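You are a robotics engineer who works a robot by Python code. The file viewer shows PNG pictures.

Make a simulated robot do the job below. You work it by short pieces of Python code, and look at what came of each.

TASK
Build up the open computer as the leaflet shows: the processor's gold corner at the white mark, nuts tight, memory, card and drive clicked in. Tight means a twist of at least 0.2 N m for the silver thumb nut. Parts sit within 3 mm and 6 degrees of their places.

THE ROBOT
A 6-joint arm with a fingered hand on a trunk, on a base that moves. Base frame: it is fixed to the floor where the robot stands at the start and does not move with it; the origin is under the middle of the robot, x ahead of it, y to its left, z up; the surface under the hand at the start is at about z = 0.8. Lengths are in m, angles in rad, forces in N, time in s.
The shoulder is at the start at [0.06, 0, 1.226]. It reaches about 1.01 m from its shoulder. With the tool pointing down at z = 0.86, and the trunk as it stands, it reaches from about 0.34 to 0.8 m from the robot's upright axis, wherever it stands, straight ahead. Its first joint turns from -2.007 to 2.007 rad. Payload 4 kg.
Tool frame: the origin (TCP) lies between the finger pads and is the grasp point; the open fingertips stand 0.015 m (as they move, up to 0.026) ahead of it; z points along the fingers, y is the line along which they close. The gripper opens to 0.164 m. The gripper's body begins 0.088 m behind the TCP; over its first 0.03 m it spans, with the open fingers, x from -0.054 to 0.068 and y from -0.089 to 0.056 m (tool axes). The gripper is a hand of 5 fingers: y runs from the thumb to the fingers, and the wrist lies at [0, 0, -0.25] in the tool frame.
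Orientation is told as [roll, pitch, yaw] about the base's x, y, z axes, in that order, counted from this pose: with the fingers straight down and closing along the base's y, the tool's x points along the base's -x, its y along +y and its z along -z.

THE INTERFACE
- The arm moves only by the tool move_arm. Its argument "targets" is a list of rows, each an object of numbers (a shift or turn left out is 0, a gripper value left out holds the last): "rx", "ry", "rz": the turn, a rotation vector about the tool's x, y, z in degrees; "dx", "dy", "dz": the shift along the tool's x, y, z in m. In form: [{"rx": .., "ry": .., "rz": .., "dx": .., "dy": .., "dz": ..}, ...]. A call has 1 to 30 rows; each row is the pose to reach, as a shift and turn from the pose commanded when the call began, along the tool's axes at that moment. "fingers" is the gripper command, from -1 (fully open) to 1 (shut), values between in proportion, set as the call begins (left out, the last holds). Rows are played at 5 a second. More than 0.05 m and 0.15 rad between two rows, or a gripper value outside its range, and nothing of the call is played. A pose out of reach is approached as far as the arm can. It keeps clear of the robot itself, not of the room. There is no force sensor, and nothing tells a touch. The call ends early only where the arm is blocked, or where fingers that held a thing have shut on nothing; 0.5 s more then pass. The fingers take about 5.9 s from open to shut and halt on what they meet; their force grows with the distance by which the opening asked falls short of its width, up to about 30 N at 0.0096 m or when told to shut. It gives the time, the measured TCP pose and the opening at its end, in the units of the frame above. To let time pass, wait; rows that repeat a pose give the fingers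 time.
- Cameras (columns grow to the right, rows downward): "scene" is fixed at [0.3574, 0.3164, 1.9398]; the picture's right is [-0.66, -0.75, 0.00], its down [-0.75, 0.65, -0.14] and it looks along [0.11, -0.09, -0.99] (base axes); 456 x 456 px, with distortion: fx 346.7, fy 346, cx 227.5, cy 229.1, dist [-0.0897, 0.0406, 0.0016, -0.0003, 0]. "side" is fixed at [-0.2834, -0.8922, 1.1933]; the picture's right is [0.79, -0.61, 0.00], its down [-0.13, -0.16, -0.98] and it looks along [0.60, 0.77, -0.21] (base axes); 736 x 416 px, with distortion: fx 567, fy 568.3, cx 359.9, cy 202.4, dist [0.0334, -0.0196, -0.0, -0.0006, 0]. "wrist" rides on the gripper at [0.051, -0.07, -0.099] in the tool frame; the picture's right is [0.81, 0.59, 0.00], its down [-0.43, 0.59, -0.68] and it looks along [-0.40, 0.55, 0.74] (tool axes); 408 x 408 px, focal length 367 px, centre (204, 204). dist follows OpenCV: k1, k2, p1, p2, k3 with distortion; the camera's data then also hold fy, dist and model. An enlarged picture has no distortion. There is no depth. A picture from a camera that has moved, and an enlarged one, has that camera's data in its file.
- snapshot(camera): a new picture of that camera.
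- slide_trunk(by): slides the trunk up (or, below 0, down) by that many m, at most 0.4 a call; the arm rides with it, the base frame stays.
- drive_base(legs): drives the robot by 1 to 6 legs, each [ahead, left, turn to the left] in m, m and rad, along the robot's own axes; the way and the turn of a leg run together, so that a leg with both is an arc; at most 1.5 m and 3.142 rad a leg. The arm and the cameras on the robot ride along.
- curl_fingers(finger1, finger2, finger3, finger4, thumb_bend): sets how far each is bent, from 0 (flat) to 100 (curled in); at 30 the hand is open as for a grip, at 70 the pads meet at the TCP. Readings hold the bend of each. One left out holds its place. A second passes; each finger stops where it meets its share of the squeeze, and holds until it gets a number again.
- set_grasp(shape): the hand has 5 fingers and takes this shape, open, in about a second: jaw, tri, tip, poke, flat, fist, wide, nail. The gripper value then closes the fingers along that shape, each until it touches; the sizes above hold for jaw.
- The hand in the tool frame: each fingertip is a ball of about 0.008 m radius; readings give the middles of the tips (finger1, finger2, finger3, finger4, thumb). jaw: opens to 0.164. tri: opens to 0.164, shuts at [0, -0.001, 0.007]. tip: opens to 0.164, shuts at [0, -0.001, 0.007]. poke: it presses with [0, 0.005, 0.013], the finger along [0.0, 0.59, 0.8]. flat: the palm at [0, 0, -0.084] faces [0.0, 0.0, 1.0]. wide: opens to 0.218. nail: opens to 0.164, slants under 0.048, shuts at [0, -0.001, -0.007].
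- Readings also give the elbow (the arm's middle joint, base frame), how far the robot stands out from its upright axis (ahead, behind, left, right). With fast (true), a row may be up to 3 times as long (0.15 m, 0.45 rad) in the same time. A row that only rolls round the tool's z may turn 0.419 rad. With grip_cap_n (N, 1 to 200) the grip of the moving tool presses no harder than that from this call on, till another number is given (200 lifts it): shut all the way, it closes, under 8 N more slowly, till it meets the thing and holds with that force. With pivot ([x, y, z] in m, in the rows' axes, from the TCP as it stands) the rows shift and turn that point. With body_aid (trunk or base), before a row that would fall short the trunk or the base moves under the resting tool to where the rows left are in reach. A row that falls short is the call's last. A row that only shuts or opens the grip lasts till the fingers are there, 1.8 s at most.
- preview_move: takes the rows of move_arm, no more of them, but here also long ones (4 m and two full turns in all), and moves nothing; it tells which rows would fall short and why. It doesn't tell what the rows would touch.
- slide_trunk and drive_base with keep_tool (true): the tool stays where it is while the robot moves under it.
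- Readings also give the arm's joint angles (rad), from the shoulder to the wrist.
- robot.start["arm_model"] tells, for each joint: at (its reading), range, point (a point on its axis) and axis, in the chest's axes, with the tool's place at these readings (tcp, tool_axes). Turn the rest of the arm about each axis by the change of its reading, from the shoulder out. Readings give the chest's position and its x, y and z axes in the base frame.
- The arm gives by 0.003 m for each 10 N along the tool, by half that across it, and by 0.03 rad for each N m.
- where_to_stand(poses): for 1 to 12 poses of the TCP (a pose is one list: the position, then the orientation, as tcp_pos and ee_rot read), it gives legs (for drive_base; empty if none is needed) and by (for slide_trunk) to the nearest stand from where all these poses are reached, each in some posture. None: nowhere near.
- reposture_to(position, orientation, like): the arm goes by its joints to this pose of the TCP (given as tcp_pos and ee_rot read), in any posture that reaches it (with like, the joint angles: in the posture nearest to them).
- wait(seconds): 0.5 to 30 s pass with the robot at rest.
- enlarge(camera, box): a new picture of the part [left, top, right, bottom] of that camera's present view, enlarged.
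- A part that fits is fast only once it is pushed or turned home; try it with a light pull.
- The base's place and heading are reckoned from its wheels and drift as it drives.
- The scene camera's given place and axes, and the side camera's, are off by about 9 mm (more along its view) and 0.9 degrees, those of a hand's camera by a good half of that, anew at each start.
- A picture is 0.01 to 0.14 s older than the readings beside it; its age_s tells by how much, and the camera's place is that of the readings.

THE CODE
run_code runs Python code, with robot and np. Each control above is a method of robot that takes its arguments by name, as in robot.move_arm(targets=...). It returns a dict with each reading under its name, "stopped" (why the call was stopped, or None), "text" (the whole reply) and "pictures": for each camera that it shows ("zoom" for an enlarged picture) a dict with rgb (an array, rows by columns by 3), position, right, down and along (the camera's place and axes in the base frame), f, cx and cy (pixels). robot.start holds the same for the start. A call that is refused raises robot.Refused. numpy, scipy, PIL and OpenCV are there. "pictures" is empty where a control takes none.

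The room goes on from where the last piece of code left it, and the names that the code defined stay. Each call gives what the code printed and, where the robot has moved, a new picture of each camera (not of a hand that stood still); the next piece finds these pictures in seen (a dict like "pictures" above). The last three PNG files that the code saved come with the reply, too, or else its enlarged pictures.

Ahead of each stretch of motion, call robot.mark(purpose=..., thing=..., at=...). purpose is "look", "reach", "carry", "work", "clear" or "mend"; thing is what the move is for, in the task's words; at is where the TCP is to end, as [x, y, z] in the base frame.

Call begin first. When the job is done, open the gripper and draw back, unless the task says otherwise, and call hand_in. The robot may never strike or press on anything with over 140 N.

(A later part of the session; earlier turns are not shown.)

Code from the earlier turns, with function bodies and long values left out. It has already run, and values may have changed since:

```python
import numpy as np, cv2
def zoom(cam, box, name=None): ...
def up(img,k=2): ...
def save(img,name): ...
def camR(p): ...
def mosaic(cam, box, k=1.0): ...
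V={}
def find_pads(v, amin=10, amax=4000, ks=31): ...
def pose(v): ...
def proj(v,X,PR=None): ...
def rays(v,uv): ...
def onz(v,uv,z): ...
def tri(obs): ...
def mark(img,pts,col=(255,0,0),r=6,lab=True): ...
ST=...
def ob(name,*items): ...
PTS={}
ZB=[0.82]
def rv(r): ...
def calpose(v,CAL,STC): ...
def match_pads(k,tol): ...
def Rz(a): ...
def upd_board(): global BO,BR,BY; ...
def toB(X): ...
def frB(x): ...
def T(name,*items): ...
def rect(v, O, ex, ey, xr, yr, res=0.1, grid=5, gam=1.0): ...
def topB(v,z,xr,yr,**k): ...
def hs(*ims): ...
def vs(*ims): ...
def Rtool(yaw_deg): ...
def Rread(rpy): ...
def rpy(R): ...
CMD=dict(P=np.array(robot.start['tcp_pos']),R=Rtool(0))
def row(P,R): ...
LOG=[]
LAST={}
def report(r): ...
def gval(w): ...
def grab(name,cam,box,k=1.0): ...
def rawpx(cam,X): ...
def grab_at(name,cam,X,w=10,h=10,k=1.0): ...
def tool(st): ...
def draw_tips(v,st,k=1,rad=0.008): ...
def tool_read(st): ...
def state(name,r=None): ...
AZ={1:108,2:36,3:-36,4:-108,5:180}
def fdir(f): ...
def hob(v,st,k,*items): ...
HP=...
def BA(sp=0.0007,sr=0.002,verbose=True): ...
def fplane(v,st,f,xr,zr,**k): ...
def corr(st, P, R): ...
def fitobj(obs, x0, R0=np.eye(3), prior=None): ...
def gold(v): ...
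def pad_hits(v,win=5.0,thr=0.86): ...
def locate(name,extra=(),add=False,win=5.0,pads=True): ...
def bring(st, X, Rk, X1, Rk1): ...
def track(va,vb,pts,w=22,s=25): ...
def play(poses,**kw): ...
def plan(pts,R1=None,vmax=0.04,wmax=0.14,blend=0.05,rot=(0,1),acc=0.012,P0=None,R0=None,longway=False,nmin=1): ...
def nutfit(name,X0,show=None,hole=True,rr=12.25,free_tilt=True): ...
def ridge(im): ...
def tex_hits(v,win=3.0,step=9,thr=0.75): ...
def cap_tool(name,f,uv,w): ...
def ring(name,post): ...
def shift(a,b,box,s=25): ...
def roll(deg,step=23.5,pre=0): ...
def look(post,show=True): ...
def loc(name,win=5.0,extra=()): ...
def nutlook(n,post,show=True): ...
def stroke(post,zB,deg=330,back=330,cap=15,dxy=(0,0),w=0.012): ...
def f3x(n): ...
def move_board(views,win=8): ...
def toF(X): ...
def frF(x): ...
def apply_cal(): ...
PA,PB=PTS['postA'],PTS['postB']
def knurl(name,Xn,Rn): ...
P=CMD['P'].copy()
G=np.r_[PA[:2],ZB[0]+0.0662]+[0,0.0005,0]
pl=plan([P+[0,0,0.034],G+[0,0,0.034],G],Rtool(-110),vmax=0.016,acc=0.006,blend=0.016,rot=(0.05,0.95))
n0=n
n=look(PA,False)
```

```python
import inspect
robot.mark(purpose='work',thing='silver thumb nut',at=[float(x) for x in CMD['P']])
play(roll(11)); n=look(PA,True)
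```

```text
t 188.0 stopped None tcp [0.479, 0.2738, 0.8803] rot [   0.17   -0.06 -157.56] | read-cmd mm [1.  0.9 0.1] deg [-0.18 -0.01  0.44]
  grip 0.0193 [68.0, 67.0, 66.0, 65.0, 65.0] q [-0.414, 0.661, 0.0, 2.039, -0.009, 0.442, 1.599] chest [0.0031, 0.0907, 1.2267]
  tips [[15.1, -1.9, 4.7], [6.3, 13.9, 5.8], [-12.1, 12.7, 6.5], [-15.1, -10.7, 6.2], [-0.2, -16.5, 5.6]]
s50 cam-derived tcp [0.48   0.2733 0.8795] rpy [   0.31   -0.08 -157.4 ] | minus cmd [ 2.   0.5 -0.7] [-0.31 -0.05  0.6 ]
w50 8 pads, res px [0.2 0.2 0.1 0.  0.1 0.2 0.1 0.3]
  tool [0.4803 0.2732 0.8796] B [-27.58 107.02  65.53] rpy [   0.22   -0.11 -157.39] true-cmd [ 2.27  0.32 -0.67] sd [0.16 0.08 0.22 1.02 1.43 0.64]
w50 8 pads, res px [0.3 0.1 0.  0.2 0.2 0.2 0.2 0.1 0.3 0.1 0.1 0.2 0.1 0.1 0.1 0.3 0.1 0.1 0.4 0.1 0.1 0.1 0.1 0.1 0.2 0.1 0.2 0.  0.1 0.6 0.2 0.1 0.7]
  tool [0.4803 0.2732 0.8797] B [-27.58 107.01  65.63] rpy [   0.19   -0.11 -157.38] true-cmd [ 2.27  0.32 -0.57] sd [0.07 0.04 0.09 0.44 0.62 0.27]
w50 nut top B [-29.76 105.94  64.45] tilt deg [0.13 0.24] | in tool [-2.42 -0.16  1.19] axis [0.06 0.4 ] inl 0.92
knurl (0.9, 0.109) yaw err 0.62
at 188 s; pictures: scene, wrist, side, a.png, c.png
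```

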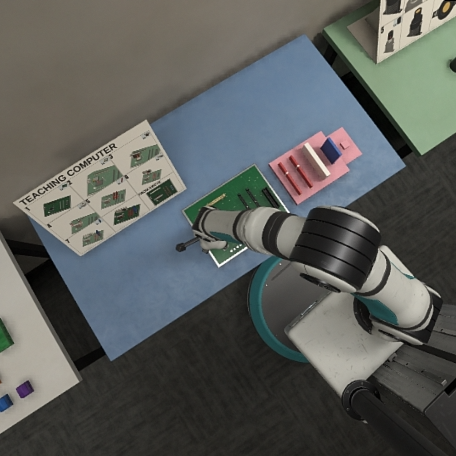

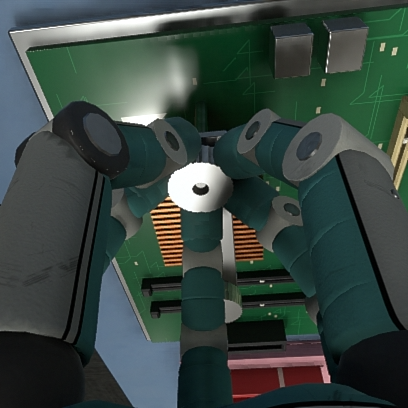

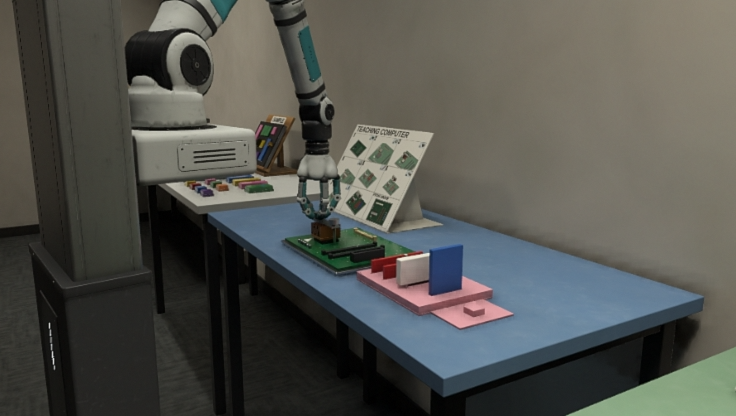

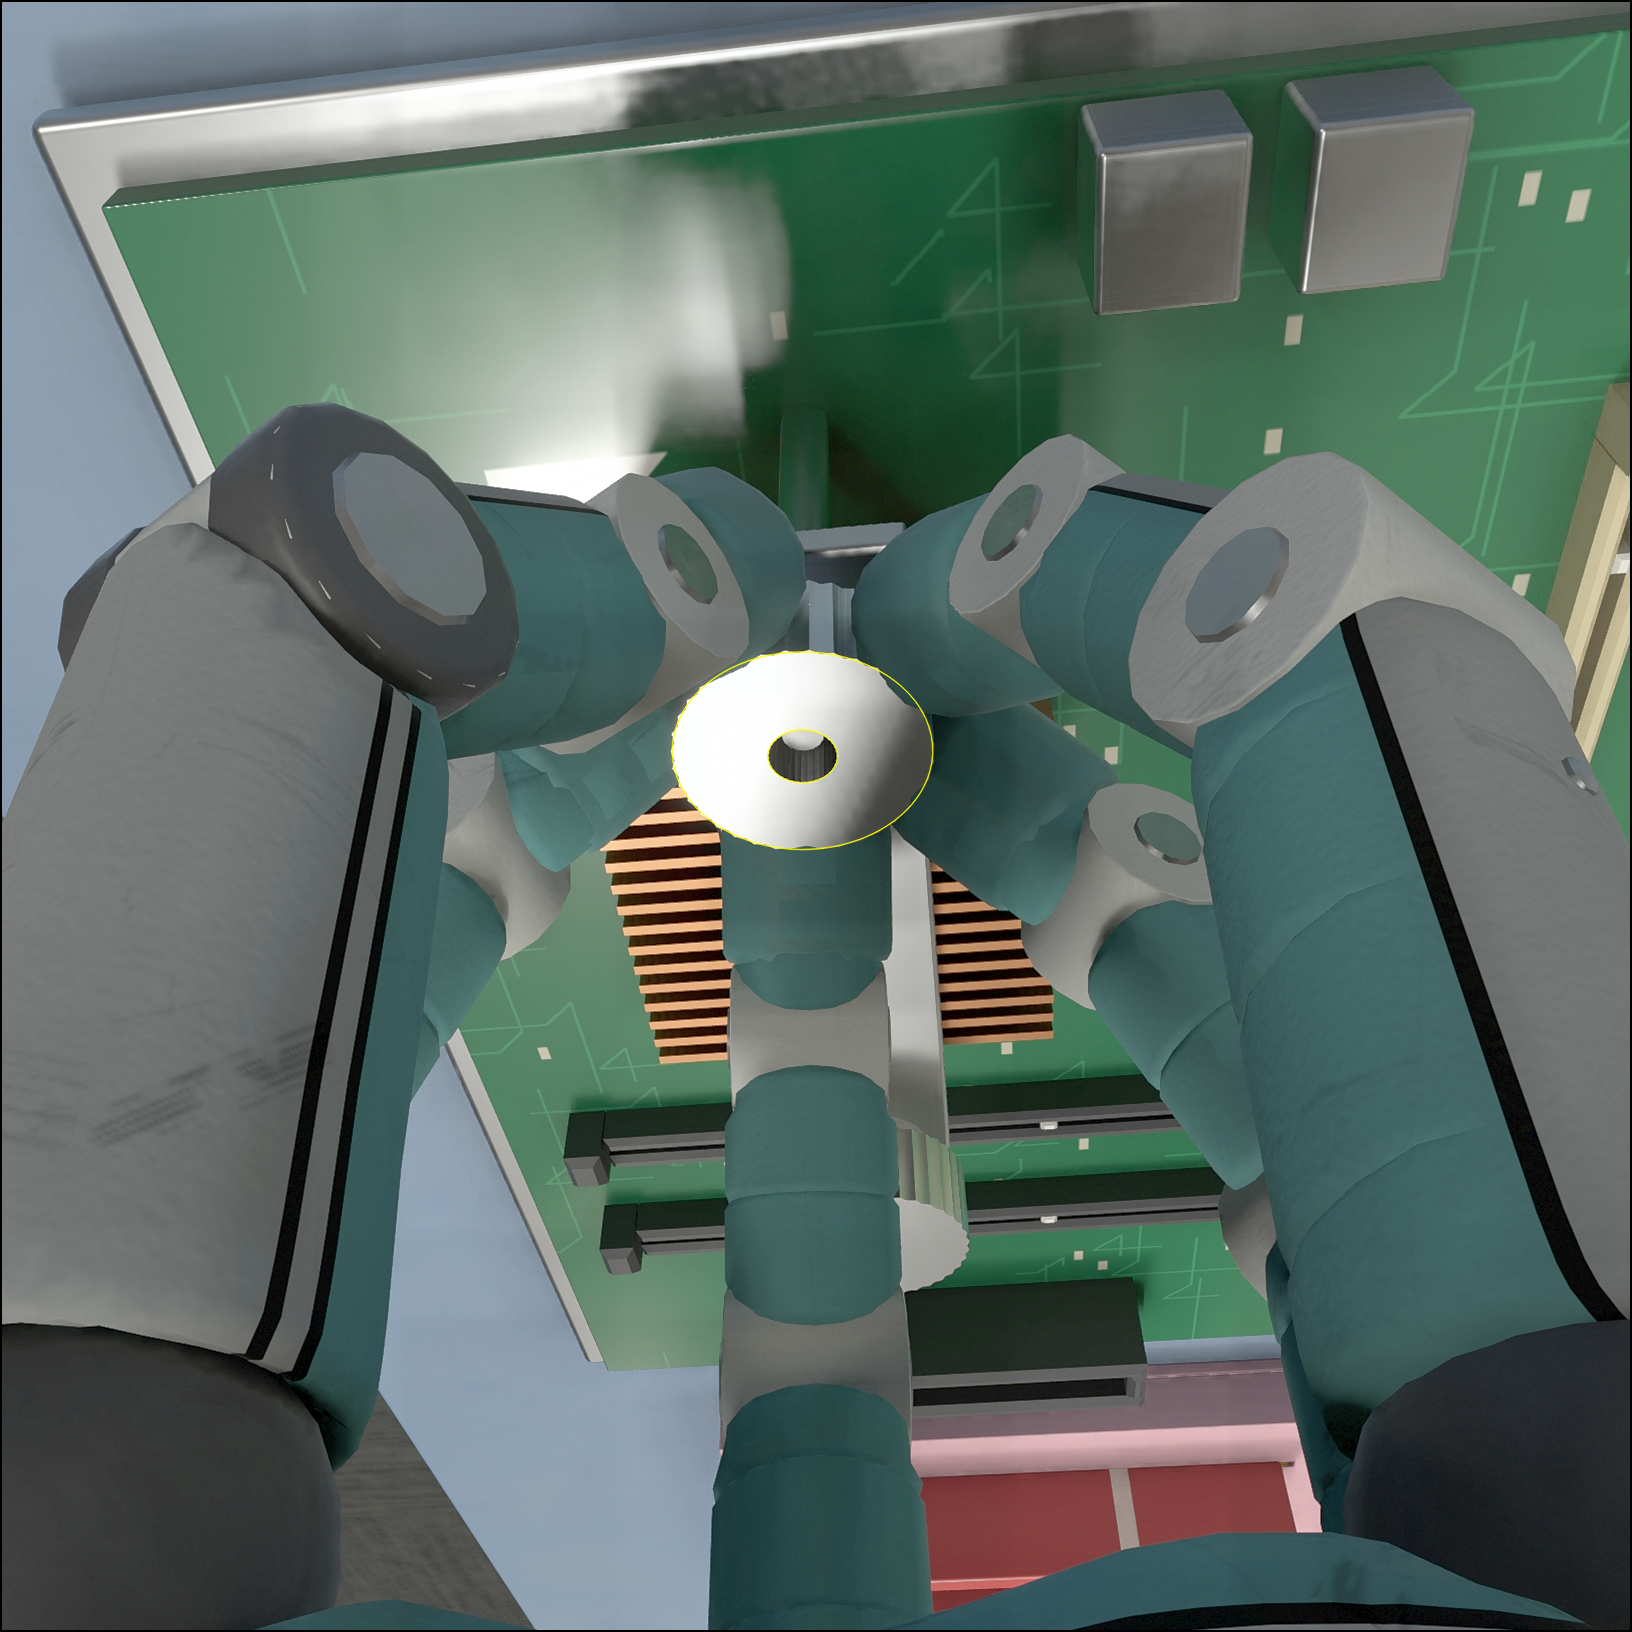

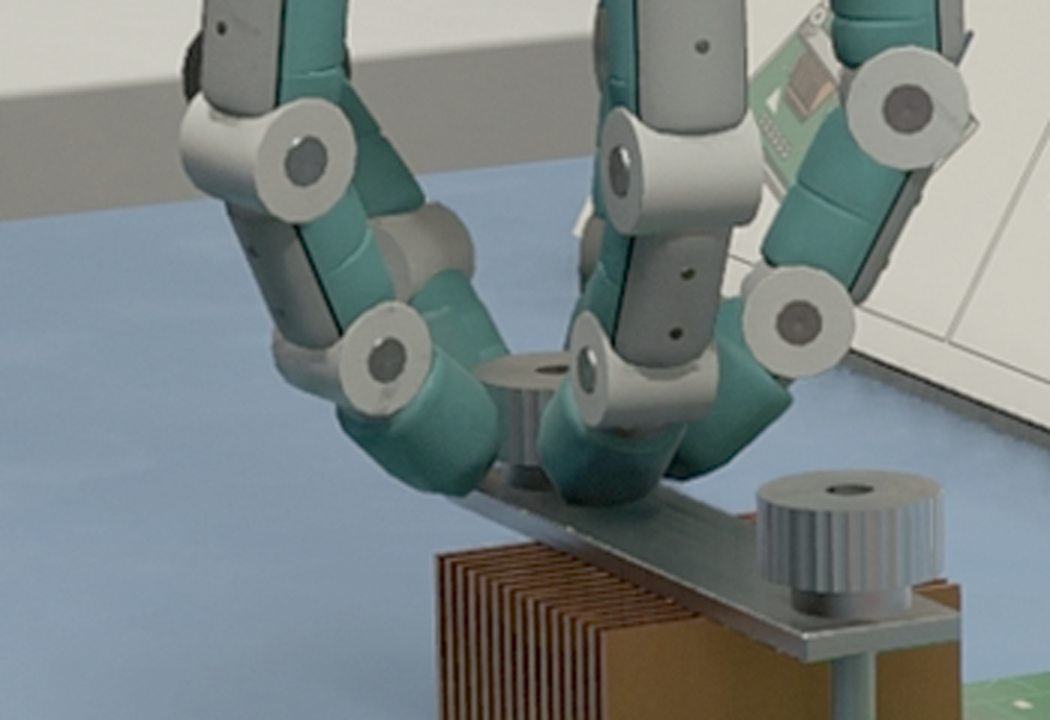

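```python
nom=np.array([-18,54,126,198,-90])
for i,l in enumerate(LOG):
    if i<20: continue
    r=l['r']; q=np.array(r['joint angles']); yaw=rpy(l['R'])[2]
    tp=np.array(r['fingertips'])*1e3; ang=np.radians(nom); lat=-tp[:,0]*np.sin(ang)+tp[:,1]*np.cos(ang); rad=tp[:,0]*np.cos(ang)+tp[:,1]*np.sin(ang)
    print(i,r['clock'],r['shape'],'B',np.round(toB(l['P']),1),'yaw %.1f'%yaw,'q1 %.3f q3 %.3f q5 %.3f'%(q[0],q[2],q[4]),'q7+yaw %.2f'%((np.degrees(q[6])+yaw+180)%360-180),'lat',np.round(lat,1),'rad',np.round(rad,0))
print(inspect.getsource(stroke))
```

```text
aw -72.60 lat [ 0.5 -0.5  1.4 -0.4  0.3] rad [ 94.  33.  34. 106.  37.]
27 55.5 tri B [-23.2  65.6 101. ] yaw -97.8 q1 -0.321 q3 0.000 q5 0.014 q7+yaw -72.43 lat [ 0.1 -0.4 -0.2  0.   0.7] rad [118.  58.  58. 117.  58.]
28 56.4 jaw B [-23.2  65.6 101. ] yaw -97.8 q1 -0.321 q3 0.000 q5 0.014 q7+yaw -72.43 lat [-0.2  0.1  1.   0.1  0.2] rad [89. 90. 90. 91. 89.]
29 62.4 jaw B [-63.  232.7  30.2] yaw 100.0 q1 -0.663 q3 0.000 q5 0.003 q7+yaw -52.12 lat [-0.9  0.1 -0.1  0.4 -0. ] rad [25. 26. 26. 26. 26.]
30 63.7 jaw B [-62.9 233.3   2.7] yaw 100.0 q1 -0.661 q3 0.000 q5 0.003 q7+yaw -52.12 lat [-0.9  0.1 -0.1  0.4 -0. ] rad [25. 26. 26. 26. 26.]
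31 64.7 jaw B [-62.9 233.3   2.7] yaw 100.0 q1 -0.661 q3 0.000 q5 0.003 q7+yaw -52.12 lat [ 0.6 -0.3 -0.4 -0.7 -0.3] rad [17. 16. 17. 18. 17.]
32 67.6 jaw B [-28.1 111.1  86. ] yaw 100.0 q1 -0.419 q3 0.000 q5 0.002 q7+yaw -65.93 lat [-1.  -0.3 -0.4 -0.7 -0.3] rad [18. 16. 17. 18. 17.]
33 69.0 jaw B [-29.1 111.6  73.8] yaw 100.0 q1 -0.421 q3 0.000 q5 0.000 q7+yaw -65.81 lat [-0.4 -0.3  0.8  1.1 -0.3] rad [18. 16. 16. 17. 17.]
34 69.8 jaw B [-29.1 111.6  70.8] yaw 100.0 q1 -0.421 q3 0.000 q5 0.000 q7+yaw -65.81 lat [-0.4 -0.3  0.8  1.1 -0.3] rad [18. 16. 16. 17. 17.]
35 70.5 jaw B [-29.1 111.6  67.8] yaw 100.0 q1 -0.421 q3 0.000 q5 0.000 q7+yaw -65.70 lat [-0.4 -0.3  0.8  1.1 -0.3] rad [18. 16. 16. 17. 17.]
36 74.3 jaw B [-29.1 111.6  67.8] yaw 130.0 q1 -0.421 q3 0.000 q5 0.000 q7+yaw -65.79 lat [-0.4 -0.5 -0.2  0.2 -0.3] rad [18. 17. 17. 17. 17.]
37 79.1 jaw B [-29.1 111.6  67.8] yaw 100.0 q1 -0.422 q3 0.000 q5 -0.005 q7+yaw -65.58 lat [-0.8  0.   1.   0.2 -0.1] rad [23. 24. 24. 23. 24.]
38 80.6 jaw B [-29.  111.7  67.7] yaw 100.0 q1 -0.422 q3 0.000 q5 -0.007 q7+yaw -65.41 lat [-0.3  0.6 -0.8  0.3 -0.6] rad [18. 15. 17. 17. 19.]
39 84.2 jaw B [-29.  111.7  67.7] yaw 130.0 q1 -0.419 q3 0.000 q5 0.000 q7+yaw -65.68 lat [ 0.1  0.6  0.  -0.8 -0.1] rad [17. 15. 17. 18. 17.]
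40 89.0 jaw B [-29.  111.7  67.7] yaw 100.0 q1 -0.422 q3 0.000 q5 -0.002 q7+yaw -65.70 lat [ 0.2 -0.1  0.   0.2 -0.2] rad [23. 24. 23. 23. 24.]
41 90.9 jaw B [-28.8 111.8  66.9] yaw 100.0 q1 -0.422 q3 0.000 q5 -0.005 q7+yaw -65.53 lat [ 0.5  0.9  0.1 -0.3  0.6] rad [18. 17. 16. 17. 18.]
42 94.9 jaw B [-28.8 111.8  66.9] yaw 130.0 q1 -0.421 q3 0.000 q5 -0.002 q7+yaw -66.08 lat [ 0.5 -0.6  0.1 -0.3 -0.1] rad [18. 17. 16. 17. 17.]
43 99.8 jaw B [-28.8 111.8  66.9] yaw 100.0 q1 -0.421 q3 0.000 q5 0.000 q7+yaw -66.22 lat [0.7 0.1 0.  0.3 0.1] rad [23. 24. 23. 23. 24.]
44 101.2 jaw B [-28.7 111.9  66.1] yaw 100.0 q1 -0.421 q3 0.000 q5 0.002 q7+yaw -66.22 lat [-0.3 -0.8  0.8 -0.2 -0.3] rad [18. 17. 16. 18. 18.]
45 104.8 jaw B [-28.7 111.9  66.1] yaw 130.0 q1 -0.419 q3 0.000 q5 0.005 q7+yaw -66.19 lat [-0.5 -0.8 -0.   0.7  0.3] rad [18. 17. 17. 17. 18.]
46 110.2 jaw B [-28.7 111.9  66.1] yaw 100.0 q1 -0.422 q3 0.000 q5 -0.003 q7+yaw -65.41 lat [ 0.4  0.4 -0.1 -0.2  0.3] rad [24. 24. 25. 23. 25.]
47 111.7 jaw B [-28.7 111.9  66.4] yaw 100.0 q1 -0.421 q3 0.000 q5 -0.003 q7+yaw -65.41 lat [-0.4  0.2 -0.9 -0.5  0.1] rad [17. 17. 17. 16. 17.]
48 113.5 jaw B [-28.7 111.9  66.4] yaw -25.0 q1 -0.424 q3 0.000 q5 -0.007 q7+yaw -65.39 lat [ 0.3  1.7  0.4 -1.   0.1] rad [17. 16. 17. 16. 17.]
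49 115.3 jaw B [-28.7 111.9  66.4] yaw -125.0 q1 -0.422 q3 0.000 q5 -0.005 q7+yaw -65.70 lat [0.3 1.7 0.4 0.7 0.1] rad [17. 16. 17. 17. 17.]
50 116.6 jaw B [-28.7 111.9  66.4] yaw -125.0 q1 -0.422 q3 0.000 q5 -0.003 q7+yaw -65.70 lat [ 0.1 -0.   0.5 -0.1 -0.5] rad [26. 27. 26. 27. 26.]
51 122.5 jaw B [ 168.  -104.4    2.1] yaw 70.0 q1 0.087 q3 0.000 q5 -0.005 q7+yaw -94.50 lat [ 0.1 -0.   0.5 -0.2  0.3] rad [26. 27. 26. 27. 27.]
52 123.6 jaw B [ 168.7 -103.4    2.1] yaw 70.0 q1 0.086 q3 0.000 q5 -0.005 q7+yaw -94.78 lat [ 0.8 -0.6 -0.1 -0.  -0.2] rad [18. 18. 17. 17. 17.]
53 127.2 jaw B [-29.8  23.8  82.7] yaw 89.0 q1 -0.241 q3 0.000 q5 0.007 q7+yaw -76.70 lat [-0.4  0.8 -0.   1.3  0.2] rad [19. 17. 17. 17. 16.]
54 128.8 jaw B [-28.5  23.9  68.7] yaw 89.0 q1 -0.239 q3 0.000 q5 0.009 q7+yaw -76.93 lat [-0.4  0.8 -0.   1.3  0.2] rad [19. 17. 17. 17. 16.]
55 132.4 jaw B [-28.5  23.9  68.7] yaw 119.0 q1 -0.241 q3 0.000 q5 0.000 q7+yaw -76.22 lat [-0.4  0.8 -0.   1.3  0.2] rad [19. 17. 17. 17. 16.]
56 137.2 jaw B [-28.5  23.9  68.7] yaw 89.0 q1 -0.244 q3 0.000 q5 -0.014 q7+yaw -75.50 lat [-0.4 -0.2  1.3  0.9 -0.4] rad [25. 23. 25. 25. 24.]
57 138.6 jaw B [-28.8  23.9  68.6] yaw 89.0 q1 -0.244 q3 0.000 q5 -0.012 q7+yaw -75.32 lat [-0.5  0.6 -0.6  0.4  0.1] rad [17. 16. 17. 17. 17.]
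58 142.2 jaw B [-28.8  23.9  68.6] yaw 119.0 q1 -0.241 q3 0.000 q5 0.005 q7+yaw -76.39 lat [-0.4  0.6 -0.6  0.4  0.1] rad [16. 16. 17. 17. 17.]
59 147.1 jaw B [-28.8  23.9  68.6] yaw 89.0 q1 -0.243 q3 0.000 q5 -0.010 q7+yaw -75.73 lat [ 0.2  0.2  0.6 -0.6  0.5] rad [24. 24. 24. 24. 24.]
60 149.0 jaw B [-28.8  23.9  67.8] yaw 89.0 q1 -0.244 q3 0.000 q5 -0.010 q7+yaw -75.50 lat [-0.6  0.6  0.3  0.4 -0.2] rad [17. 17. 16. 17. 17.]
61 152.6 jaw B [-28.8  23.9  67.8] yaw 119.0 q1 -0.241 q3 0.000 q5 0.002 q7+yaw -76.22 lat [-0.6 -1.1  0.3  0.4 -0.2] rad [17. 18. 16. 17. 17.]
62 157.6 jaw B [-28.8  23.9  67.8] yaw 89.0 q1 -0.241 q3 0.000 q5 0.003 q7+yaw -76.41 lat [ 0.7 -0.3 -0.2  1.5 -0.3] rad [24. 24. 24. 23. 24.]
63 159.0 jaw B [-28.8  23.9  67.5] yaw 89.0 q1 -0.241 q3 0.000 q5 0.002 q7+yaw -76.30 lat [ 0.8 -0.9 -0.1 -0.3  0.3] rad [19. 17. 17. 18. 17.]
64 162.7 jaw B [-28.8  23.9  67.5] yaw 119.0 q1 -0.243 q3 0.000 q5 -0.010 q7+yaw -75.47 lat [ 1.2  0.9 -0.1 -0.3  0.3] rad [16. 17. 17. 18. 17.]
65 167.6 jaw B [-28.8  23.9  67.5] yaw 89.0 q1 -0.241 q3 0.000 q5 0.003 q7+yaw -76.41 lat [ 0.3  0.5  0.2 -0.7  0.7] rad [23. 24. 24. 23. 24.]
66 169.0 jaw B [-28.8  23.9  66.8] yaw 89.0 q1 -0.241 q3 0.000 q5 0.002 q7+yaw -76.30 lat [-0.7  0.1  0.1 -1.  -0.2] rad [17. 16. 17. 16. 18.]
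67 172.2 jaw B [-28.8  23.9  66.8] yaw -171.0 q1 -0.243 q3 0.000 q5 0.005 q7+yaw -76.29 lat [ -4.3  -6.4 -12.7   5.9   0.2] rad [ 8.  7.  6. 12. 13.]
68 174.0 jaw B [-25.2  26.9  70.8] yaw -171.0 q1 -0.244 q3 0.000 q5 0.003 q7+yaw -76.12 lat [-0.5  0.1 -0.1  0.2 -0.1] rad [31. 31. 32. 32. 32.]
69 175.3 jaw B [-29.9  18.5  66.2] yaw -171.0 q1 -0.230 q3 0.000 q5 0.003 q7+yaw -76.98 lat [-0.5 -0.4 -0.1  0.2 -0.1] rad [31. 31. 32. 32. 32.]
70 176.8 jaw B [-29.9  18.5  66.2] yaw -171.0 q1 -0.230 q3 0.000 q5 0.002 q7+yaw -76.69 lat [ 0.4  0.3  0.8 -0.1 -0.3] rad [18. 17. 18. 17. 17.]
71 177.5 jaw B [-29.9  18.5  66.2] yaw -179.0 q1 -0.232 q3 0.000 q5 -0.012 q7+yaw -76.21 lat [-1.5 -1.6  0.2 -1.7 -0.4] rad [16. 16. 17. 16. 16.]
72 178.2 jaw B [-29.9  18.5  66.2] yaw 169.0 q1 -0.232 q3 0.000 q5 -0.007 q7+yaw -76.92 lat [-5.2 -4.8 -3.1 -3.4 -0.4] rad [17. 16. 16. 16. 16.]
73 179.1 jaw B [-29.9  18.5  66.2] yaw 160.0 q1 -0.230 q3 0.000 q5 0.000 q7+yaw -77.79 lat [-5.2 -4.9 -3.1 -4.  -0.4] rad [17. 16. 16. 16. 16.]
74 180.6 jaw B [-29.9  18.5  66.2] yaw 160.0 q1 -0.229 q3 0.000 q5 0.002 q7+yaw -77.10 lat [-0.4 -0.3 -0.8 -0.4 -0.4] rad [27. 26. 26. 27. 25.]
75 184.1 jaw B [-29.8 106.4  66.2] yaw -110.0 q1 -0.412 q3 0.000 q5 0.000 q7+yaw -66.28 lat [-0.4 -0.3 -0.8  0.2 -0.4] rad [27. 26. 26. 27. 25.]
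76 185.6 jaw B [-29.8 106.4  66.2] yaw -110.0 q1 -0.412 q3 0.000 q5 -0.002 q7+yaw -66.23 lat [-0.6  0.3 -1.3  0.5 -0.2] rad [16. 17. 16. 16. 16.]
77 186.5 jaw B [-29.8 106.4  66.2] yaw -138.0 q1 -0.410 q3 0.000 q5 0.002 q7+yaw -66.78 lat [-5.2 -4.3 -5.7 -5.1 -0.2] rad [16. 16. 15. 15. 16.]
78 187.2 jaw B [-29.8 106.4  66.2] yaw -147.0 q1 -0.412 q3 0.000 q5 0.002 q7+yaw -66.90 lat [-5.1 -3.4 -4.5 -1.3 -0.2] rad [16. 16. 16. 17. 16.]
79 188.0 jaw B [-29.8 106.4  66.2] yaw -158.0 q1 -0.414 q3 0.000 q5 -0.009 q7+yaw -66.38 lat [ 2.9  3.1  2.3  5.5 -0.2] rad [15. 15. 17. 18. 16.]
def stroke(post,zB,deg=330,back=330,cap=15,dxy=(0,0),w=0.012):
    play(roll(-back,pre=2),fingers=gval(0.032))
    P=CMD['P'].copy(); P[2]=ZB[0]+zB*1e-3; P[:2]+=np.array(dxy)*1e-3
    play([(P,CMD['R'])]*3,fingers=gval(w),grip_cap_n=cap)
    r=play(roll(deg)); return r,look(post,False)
at 188 s; pictures: none, as the robot has not moved
```

```python
def lat():
    tp=np.array(LAST['r']['fingertips'])*1e3; ang=np.radians(nom); q=np.degrees(LAST['r']['joint angles'])
    print('lat',np.round(-tp[:,0]*np.sin(ang)+tp[:,1]*np.cos(ang),1),'rad',np.round(tp[:,0]*np.cos(ang)+tp[:,1]*np.sin(ang),1),'lag %.2f'%((q[6]+rpy(CMD['R'])[2]+90+q[0]+0.9*q[4]+180)%360-180))
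play(roll(35)); n=look(PA,True); lat()
```

```text
t 188.9 stopped None tcp [0.4786, 0.2725, 0.8818] rot [  0.46   0.   167.48] | read-cmd mm [ 0.6 -0.4  1.6] deg [-0.45  0.1   0.48]
  grip 0.0193 [67.0, 67.0, 67.0, 65.0, 65.0] q [-0.414, 0.661, 0.0, 2.04, -0.009, 0.443, 2.211] chest [0.0027, 0.0916, 1.2251]
  tips [[14.5, -7.4, 5.0], [12.6, 8.7, 5.9], [-4.2, 16.2, 5.1], [-16.5, -2.5, 5.9], [-0.2, -16.5, 5.6]]
s51 cam-derived tcp [0.4776 0.2719 0.8788] rpy [  0.31   0.01 167.53] | minus cmd [-0.4 -1.  -1.5] [-0.31  0.06  0.53]
w51 6 pads, res px [0.2 0.1 0.2 0.3 0.2 0.2]
  tool [0.4791 0.2723 0.8797] B [-28.65 105.98  65.65] rpy [  0.31  -0.03 167.47] true-cmd [ 1.08 -0.57 -0.55] sd [0.1  0.09 0.2  1.33 1.29 0.59]
w51 6 pads, res px [0.1 0.  0.2 0.4 0.1 0.2 0.3 0.1 0.2 0.  0.1 0.1 0.1 0.2 0.4 0.7 0.3]
  tool [0.4791 0.2723 0.8797] B [-28.63 105.97  65.64] rpy [  0.32  -0.06 167.47] true-cmd [ 1.1  -0.58 -0.56] sd [0.07 0.06 0.14 1.01 0.9  0.37]
w51 nut top B [-29.86 105.79  64.15] tilt deg [0.34 0.2 ] | in tool [-1.21  0.28  1.49] axis [0.21 0.6 ] inl 0.91
knurl (1.99, 0.112) yaw err 0.47
lat [-2.6 -5.1 -6.1 -2.7 -0.2] rad [16.1 14.4 15.6 16.5 16.5] lag -0.50
at 189 s; pictures: scene, wrist, side, a.png, c.png
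```

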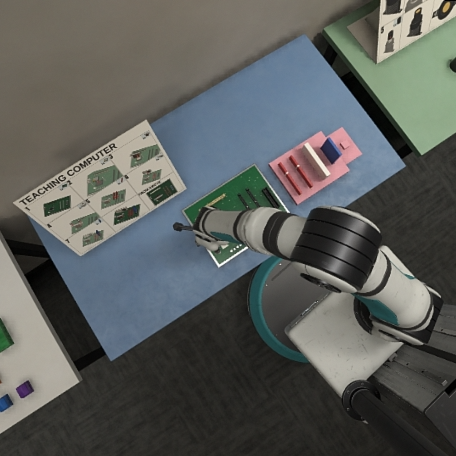

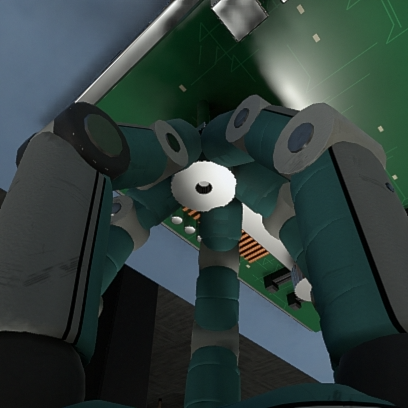

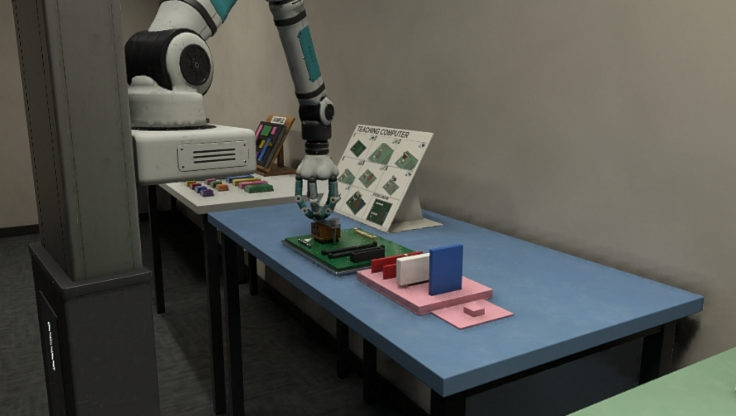

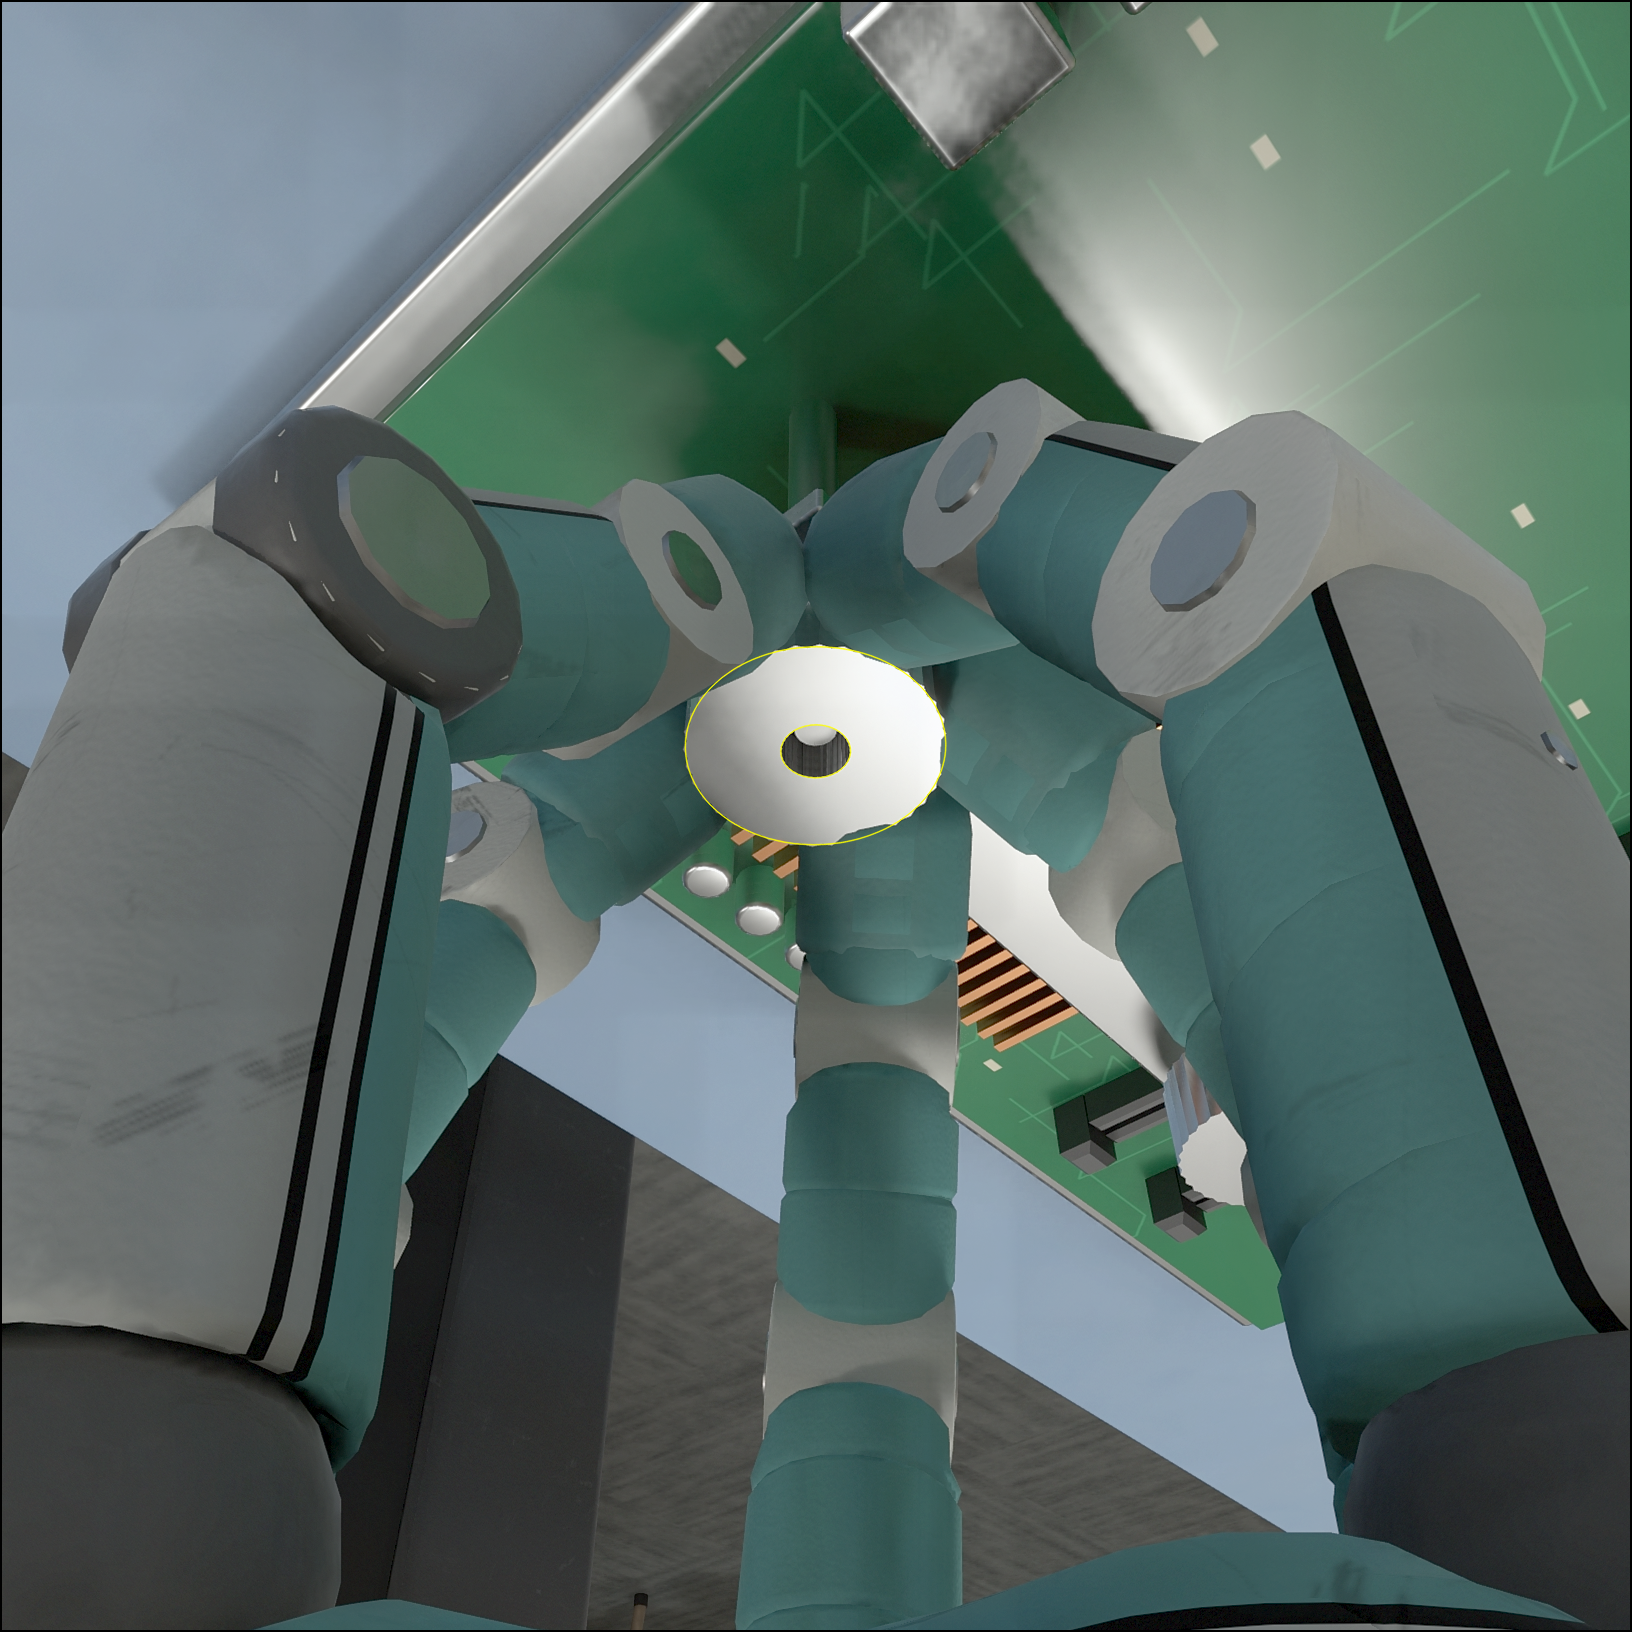

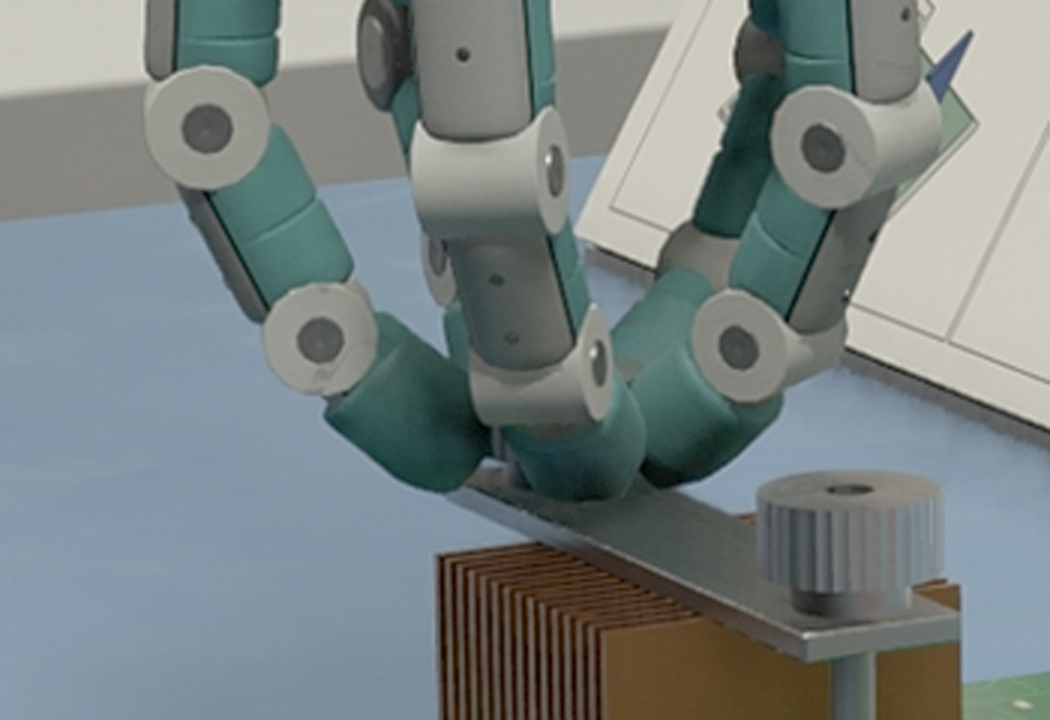

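```python
play(roll(7)); n=look(PA,False); lat()
```

```text
t 189.6 stopped None tcp [0.4786, 0.2713, 0.8804] rot [  0.46  -0.11 160.83] | read-cmd mm [ 0.6 -1.6  0.2] deg [-0.39  0.26  0.83]
  grip 0.019 [67.0, 67.0, 67.0, 65.0, 65.0] q [-0.412, 0.661, 0.0, 2.039, -0.005, 0.445, 2.32] chest [0.0027, 0.0913, 1.2251]
  tips [[16.1, 0.8, 5.0], [11.3, 9.6, 6.1], [-4.2, 15.1, 4.5], [-17.5, -4.7, 6.8], [-0.2, -16.5, 5.6]]
s52 cam-derived tcp [0.4773 0.27   0.879 ] rpy [  0.41  -0.16 160.85] | minus cmd [-0.7 -2.9 -1.3] [-0.34  0.29  0.86]
w52 4 pads, res px [0.2 0.1 0.2 0.3]
  tool [0.4786 0.2715 0.8796] B [-29.01 105.13  65.6 ] rpy [  0.37  -0.19 160.88] true-cmd [ 0.62 -1.37 -0.6 ] sd [0.11 0.12 0.21 1.57 1.37 0.74]
w52 4 pads, res px [0.1 0.2 0.2 0.3 0.3 0.2 0.1 0.2 0.1 0.2 0.4 0.5 0.  0.1 0.1 0.3]
  tool [0.4786 0.2715 0.8797] B [-29.   105.12  65.62] rpy [  0.36  -0.2  160.88] true-cmd [ 0.63 -1.38 -0.58] sd [0.08 0.07 0.15 1.18 0.86 0.41]
w52 nut top B [-30.07 105.71  63.83] tilt deg [-0.02  0.43] | in tool [-1.16 -0.36  1.79] axis [0.19 0.2 ] inl 0.89
knurl (1.04, 0.121) yaw err 0.88
lat [ 5.7 -3.5 -5.5 -0.9 -0.2] rad [15.1 14.4 14.7 18.1 16.5] lag -0.94
at 190 s; pictures: scene, wrist, side, c.png
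```

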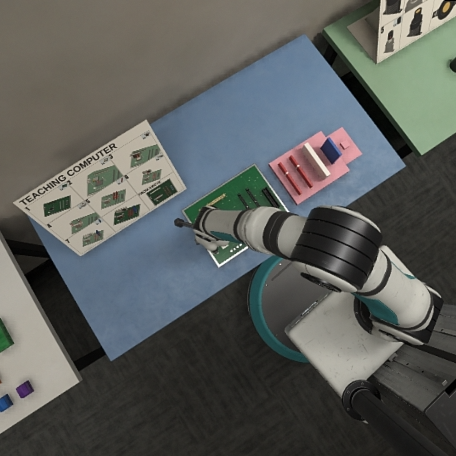

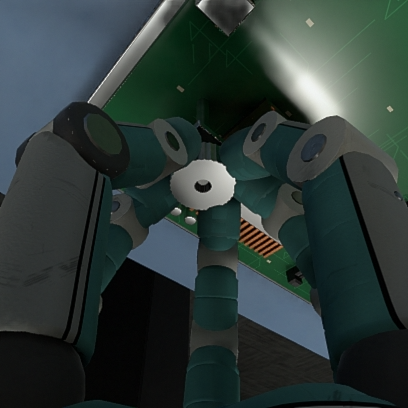

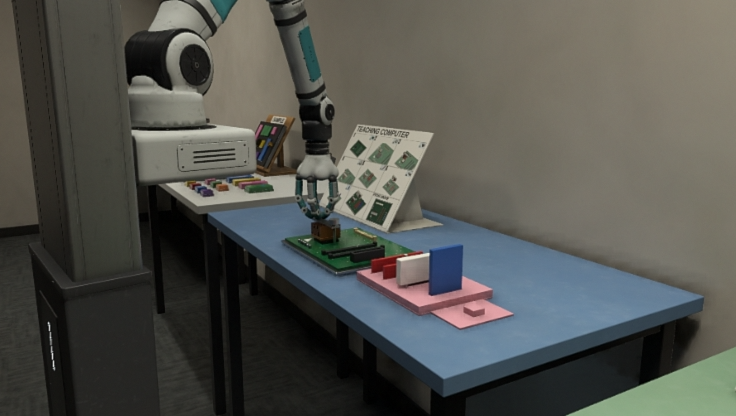

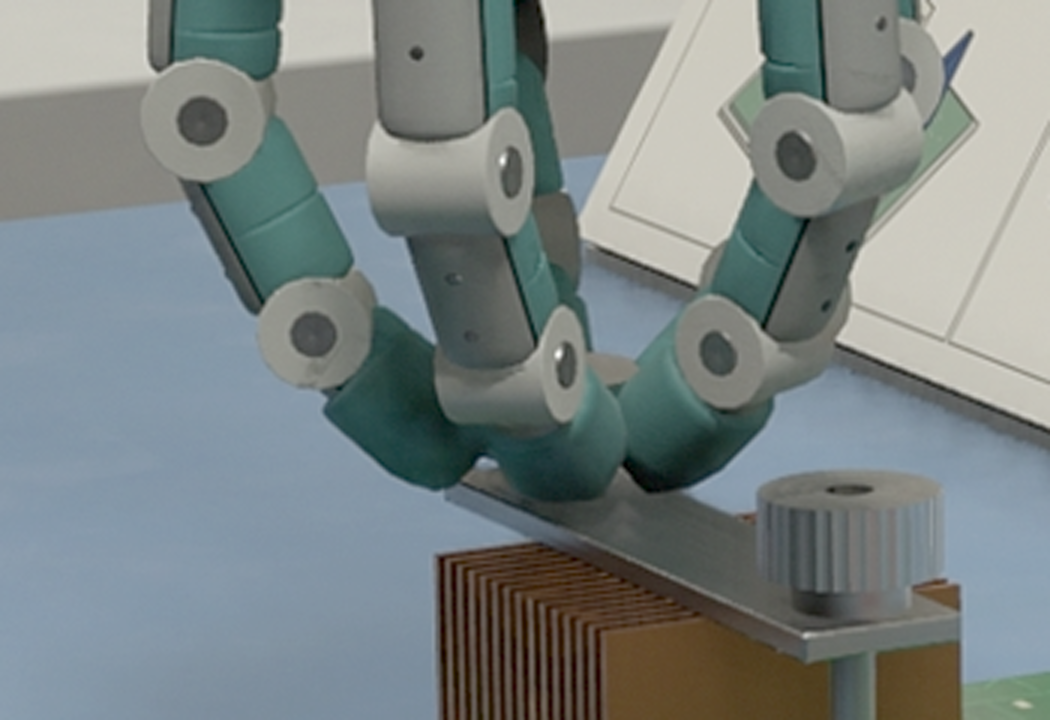

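```python
print([(k,round(rpy(ST[v['st']]['cR'])[2])) for k,v in V.items() if v['cam']=='side' and v.get('st') in ST and 'cR' in ST[v['st']]])
print({k:np.round(np.array(v)*(1e3 if np.abs(v).max()<1 else 1),1) for k,v in HP.items()})
print(AZ)
print({k:np.round(toF(v),1).tolist() for k,v in PTS.items() if not k.startswith('pad')})
```

```text
[('si1', -6), ('si2', -6), ('si3', -6), ('si4', -6), ('si5', -6), ('si6', -6), ('si7', -3), ('si8', -3), ('si9', -3), ('si11', -98), ('si12', -97), ('si13', -97), ('si14', -95), ('si15', -70), ('si16', -70), ('si18', -98), ('si19', -98), ('si20', 100), ('si21', 100), ('si22', 100), ('si23', 100), ('ri23', 100), ('si24', 100), ('ri24', 100), ('si25', 100), ('ri25', 100), ('si26', 130), ('ri26', 130), ('si27', 130), ('si28', 130), ('si29', 130), ('si31', 100), ('si32', -25), ('si33', -125), ('si34', 89), ('si35', 89), ('si36', 119), ('si37', 119), ('si38', 119), ('si39', 119), ('si40', 89), ('si41', -171), ('si42', -171), ('si43', -171), ('si44', -179), ('si45', 169), ('si46', 160), ('si47', -110), ('si48', -138), ('si49', -147), ('si50', -158), ('si51', 167), ('si52', 160)]
{'g2r': np.float64(62.2), 'g2z': np.float64(-39.7), 'g3r': np.float64(50.6), 'g3z': np.float64(-7.2), 'f2r': np.float64(82.6), 'f2z': np.float64(-52.9), 'f3r': np.float64(105.2), 'f3z': np.float64(-27.6), 'o2r': np.float64(74.8), 'o2z': np.float64(-45.4), 'o3r': np.float64(86.2), 'o3z': np.float64(-13.4), 'w2': np.float64(8.8), 'w3': np.float64(8.1), 'wt2': np.float64(9.7), 'wt3': np.float64(8.6), 't2r': np.float64(63.7), 't2z': np.float64(-40.2), 't3r': np.float64(44.7), 't3z': np.float64(-11.9), 'n2r': np.float64(69.8), 'n2z': np.float64(-43.3), 'n3r': np.float64(52.2), 'n3z': np.float64(-13.5), 'm2r': np.float64(69.4), 'm2z': np.float64(-43.2), 'm3r': np.float64(52.9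), 'm3z': np.float64(-13.7), 'k2r': np.float64(55.7), 'k2z': np.float64(-37.5), 'k3r': np.float64(41.8), 'k3z': np.float64(-6.4)}
{1: 108, 2: 36, 3: -36, 4: -108, 5: 180}
{'b_c1': [-108.5, 135.6, 0.0], 'b_c2': [-105.9, -147.2, -0.0], 'b_c3': [104.6, 137.6, -0.0], 'b_c4': [106.9, -145.6, 0.0], 'b_tric': [-73.4, 98.5, 0.0], 'b_trix': [-49.3, 98.5, 0.0], 'b_triy': [-73.3, 74.2, 0.0], 'cpu_a': [-20.9, -441.3, 4.7], 'cpu_b': [14.7, -440.1, 4.7], 'cpu_g': [-19.6, -476.8, 4.7], 'drv1': [-34.3, -378.5, 86.9], 'drv2': [35.2, -378.9, 86.7], 'foam1': [-84.1, -408.7, 1.8], 'foam2': [84.9, -408.8, 1.8], 'foam3': [-84.1, -189.3, 1.8], 'hole1': [-44.9, 409.3, 22.3], 'hole2': [-85.3, 487.2, 22.3], 'mat1': [-58.9, -488.4, -13.0], 'nut1': [-66.2, 227.1, 0.1], 'nut2': [168.2, -107.8, 0.1], 'postA': [-31.4, 100.7, 61.0], 'postB': [-30.7, 12.9, 61.0], 'b_p00': [96.5, -85.1, 0.0], 'b_p01': [80.4, -107.6, 0.0], 'b_p02': [65.5, -129.5, -0.0], 'b_p03': [73.4, -101.0, -0.0], 'b_p04': [61.5, -116.8, -0.0], 'b_p05': [40.6, -104.0, 0.0], 'b_p06': [13.0, -109.5, -0.0], 'b_p07': [18.5, -89.0, 0.0], 'b_p08': [7.6, -104.7, -0.0], 'b_p09': [68.4, -8.0, -0.0], 'b_p10': [51.0, -8.0, 0.0], 'b_p11': [7.8, -62.1, 0.0], 'b_p12': [55.3, 16.2, 0.0], 'b_p13': [23.9, -9.8, 0.0], 'b_p14': [66.7, 59.0, 0.0], 'b_p15': [64.6, 66.4, -0.0], 'b_p16': [30.9, 28.0, -0.0], 'b_p17': [-7.3, -29.5, 0.0], 'b_p18': [-65.9, -116.4, 0.0], 'b_p19': [-51.4, -91.9, 0.0], 'b_p20': [-13.7, -20.4, 0.0], 'b_p21': [-45.5, -63.1, -0.0], 'b_p22': [59.5, 119.1, -0.0], 'b_p23': [9.5, 40.9, -0.0], 'b_p24': [-9.1, 15.9, -0.0], 'b_p25': [-64.0, -62.8, 0.0], 'b_p26': [53.6, 121.6, -0.0], 'b_p27': [3.0, 45.8, -0.0], 'b_p28': [28.1, 92.3, -0.0], 'b_p29': [40.4, 114.2, -0.0], 'b_p30': [28.9, 107.2, -0.0], 'b_p31': [-70.4, 10.3, 0.0], 'b_p32': [-93.1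, -22.1, 0.0], 'b_p33': [-33.1, 114.1, 0.0], 'b_p34': [-78.9, 62.3, -0.0], 'cpu_sa': [-22.9, -439.0, 1.9], 'cpu_sb': [16.6, -437.9, 1.9], 'drv3': [34.7, -369.6, 87.2], 'drv_f': [-35.3, -380.2, 2.3], 'cpu2_a': [-20.7, -444.1, 4.7], 'cpu2_b': [14.8, -440.8, 4.8], 'cpu2_d': [18.0, -476.2, 4.6], 'cpu2_g': [-17.6, -479.4, 4.7]}
at 190 s; pictures: none, as the robot has not moved
```

```python
ims=[fplane(V['si33'],V['si33']['st'],5,(-20,75),(-75,25),res=0.15,grid=10,gam=0.6),fplane(V['si51'],'s51',4,(-20,75),(-75,25),res=0.15,grid=10,gam=0.6)]
save(hs(*ims) if True else None,'a.png')
print(ST[V['si33']['st']]['tips'],ST['s51']['tips'])
v=grab('si52b','side',[350,235,500,325]); save(up((255*(v['rgb']/255.)**0.7).astype(np.uint8),1.5),'b.png'); print(v['rgb'].shape)
v=grab('sc52','scene',[262,120,368,208]); save(up(v['rgb'],2),'c.png'); print(v['rgb'].shape)
```

```text
[[ 0.0159 -0.0049  0.0074]
 [ 0.0081  0.0141  0.0067]
 [-0.0105  0.0138  0.0063]
 [-0.0158 -0.0059  0.0062]
 [ 0.0001 -0.0167  0.0054]] [[ 0.0145 -0.0074  0.005 ]
 [ 0.0126  0.0087  0.0059]
 [-0.0042  0.0162  0.0051]
 [-0.0165 -0.0025  0.0059]
 [-0.0002 -0.0165  0.0056]]
(539, 903, 3)
(549, 657, 3)
at 190 s; pictures: a.png, b.png, c.png
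```

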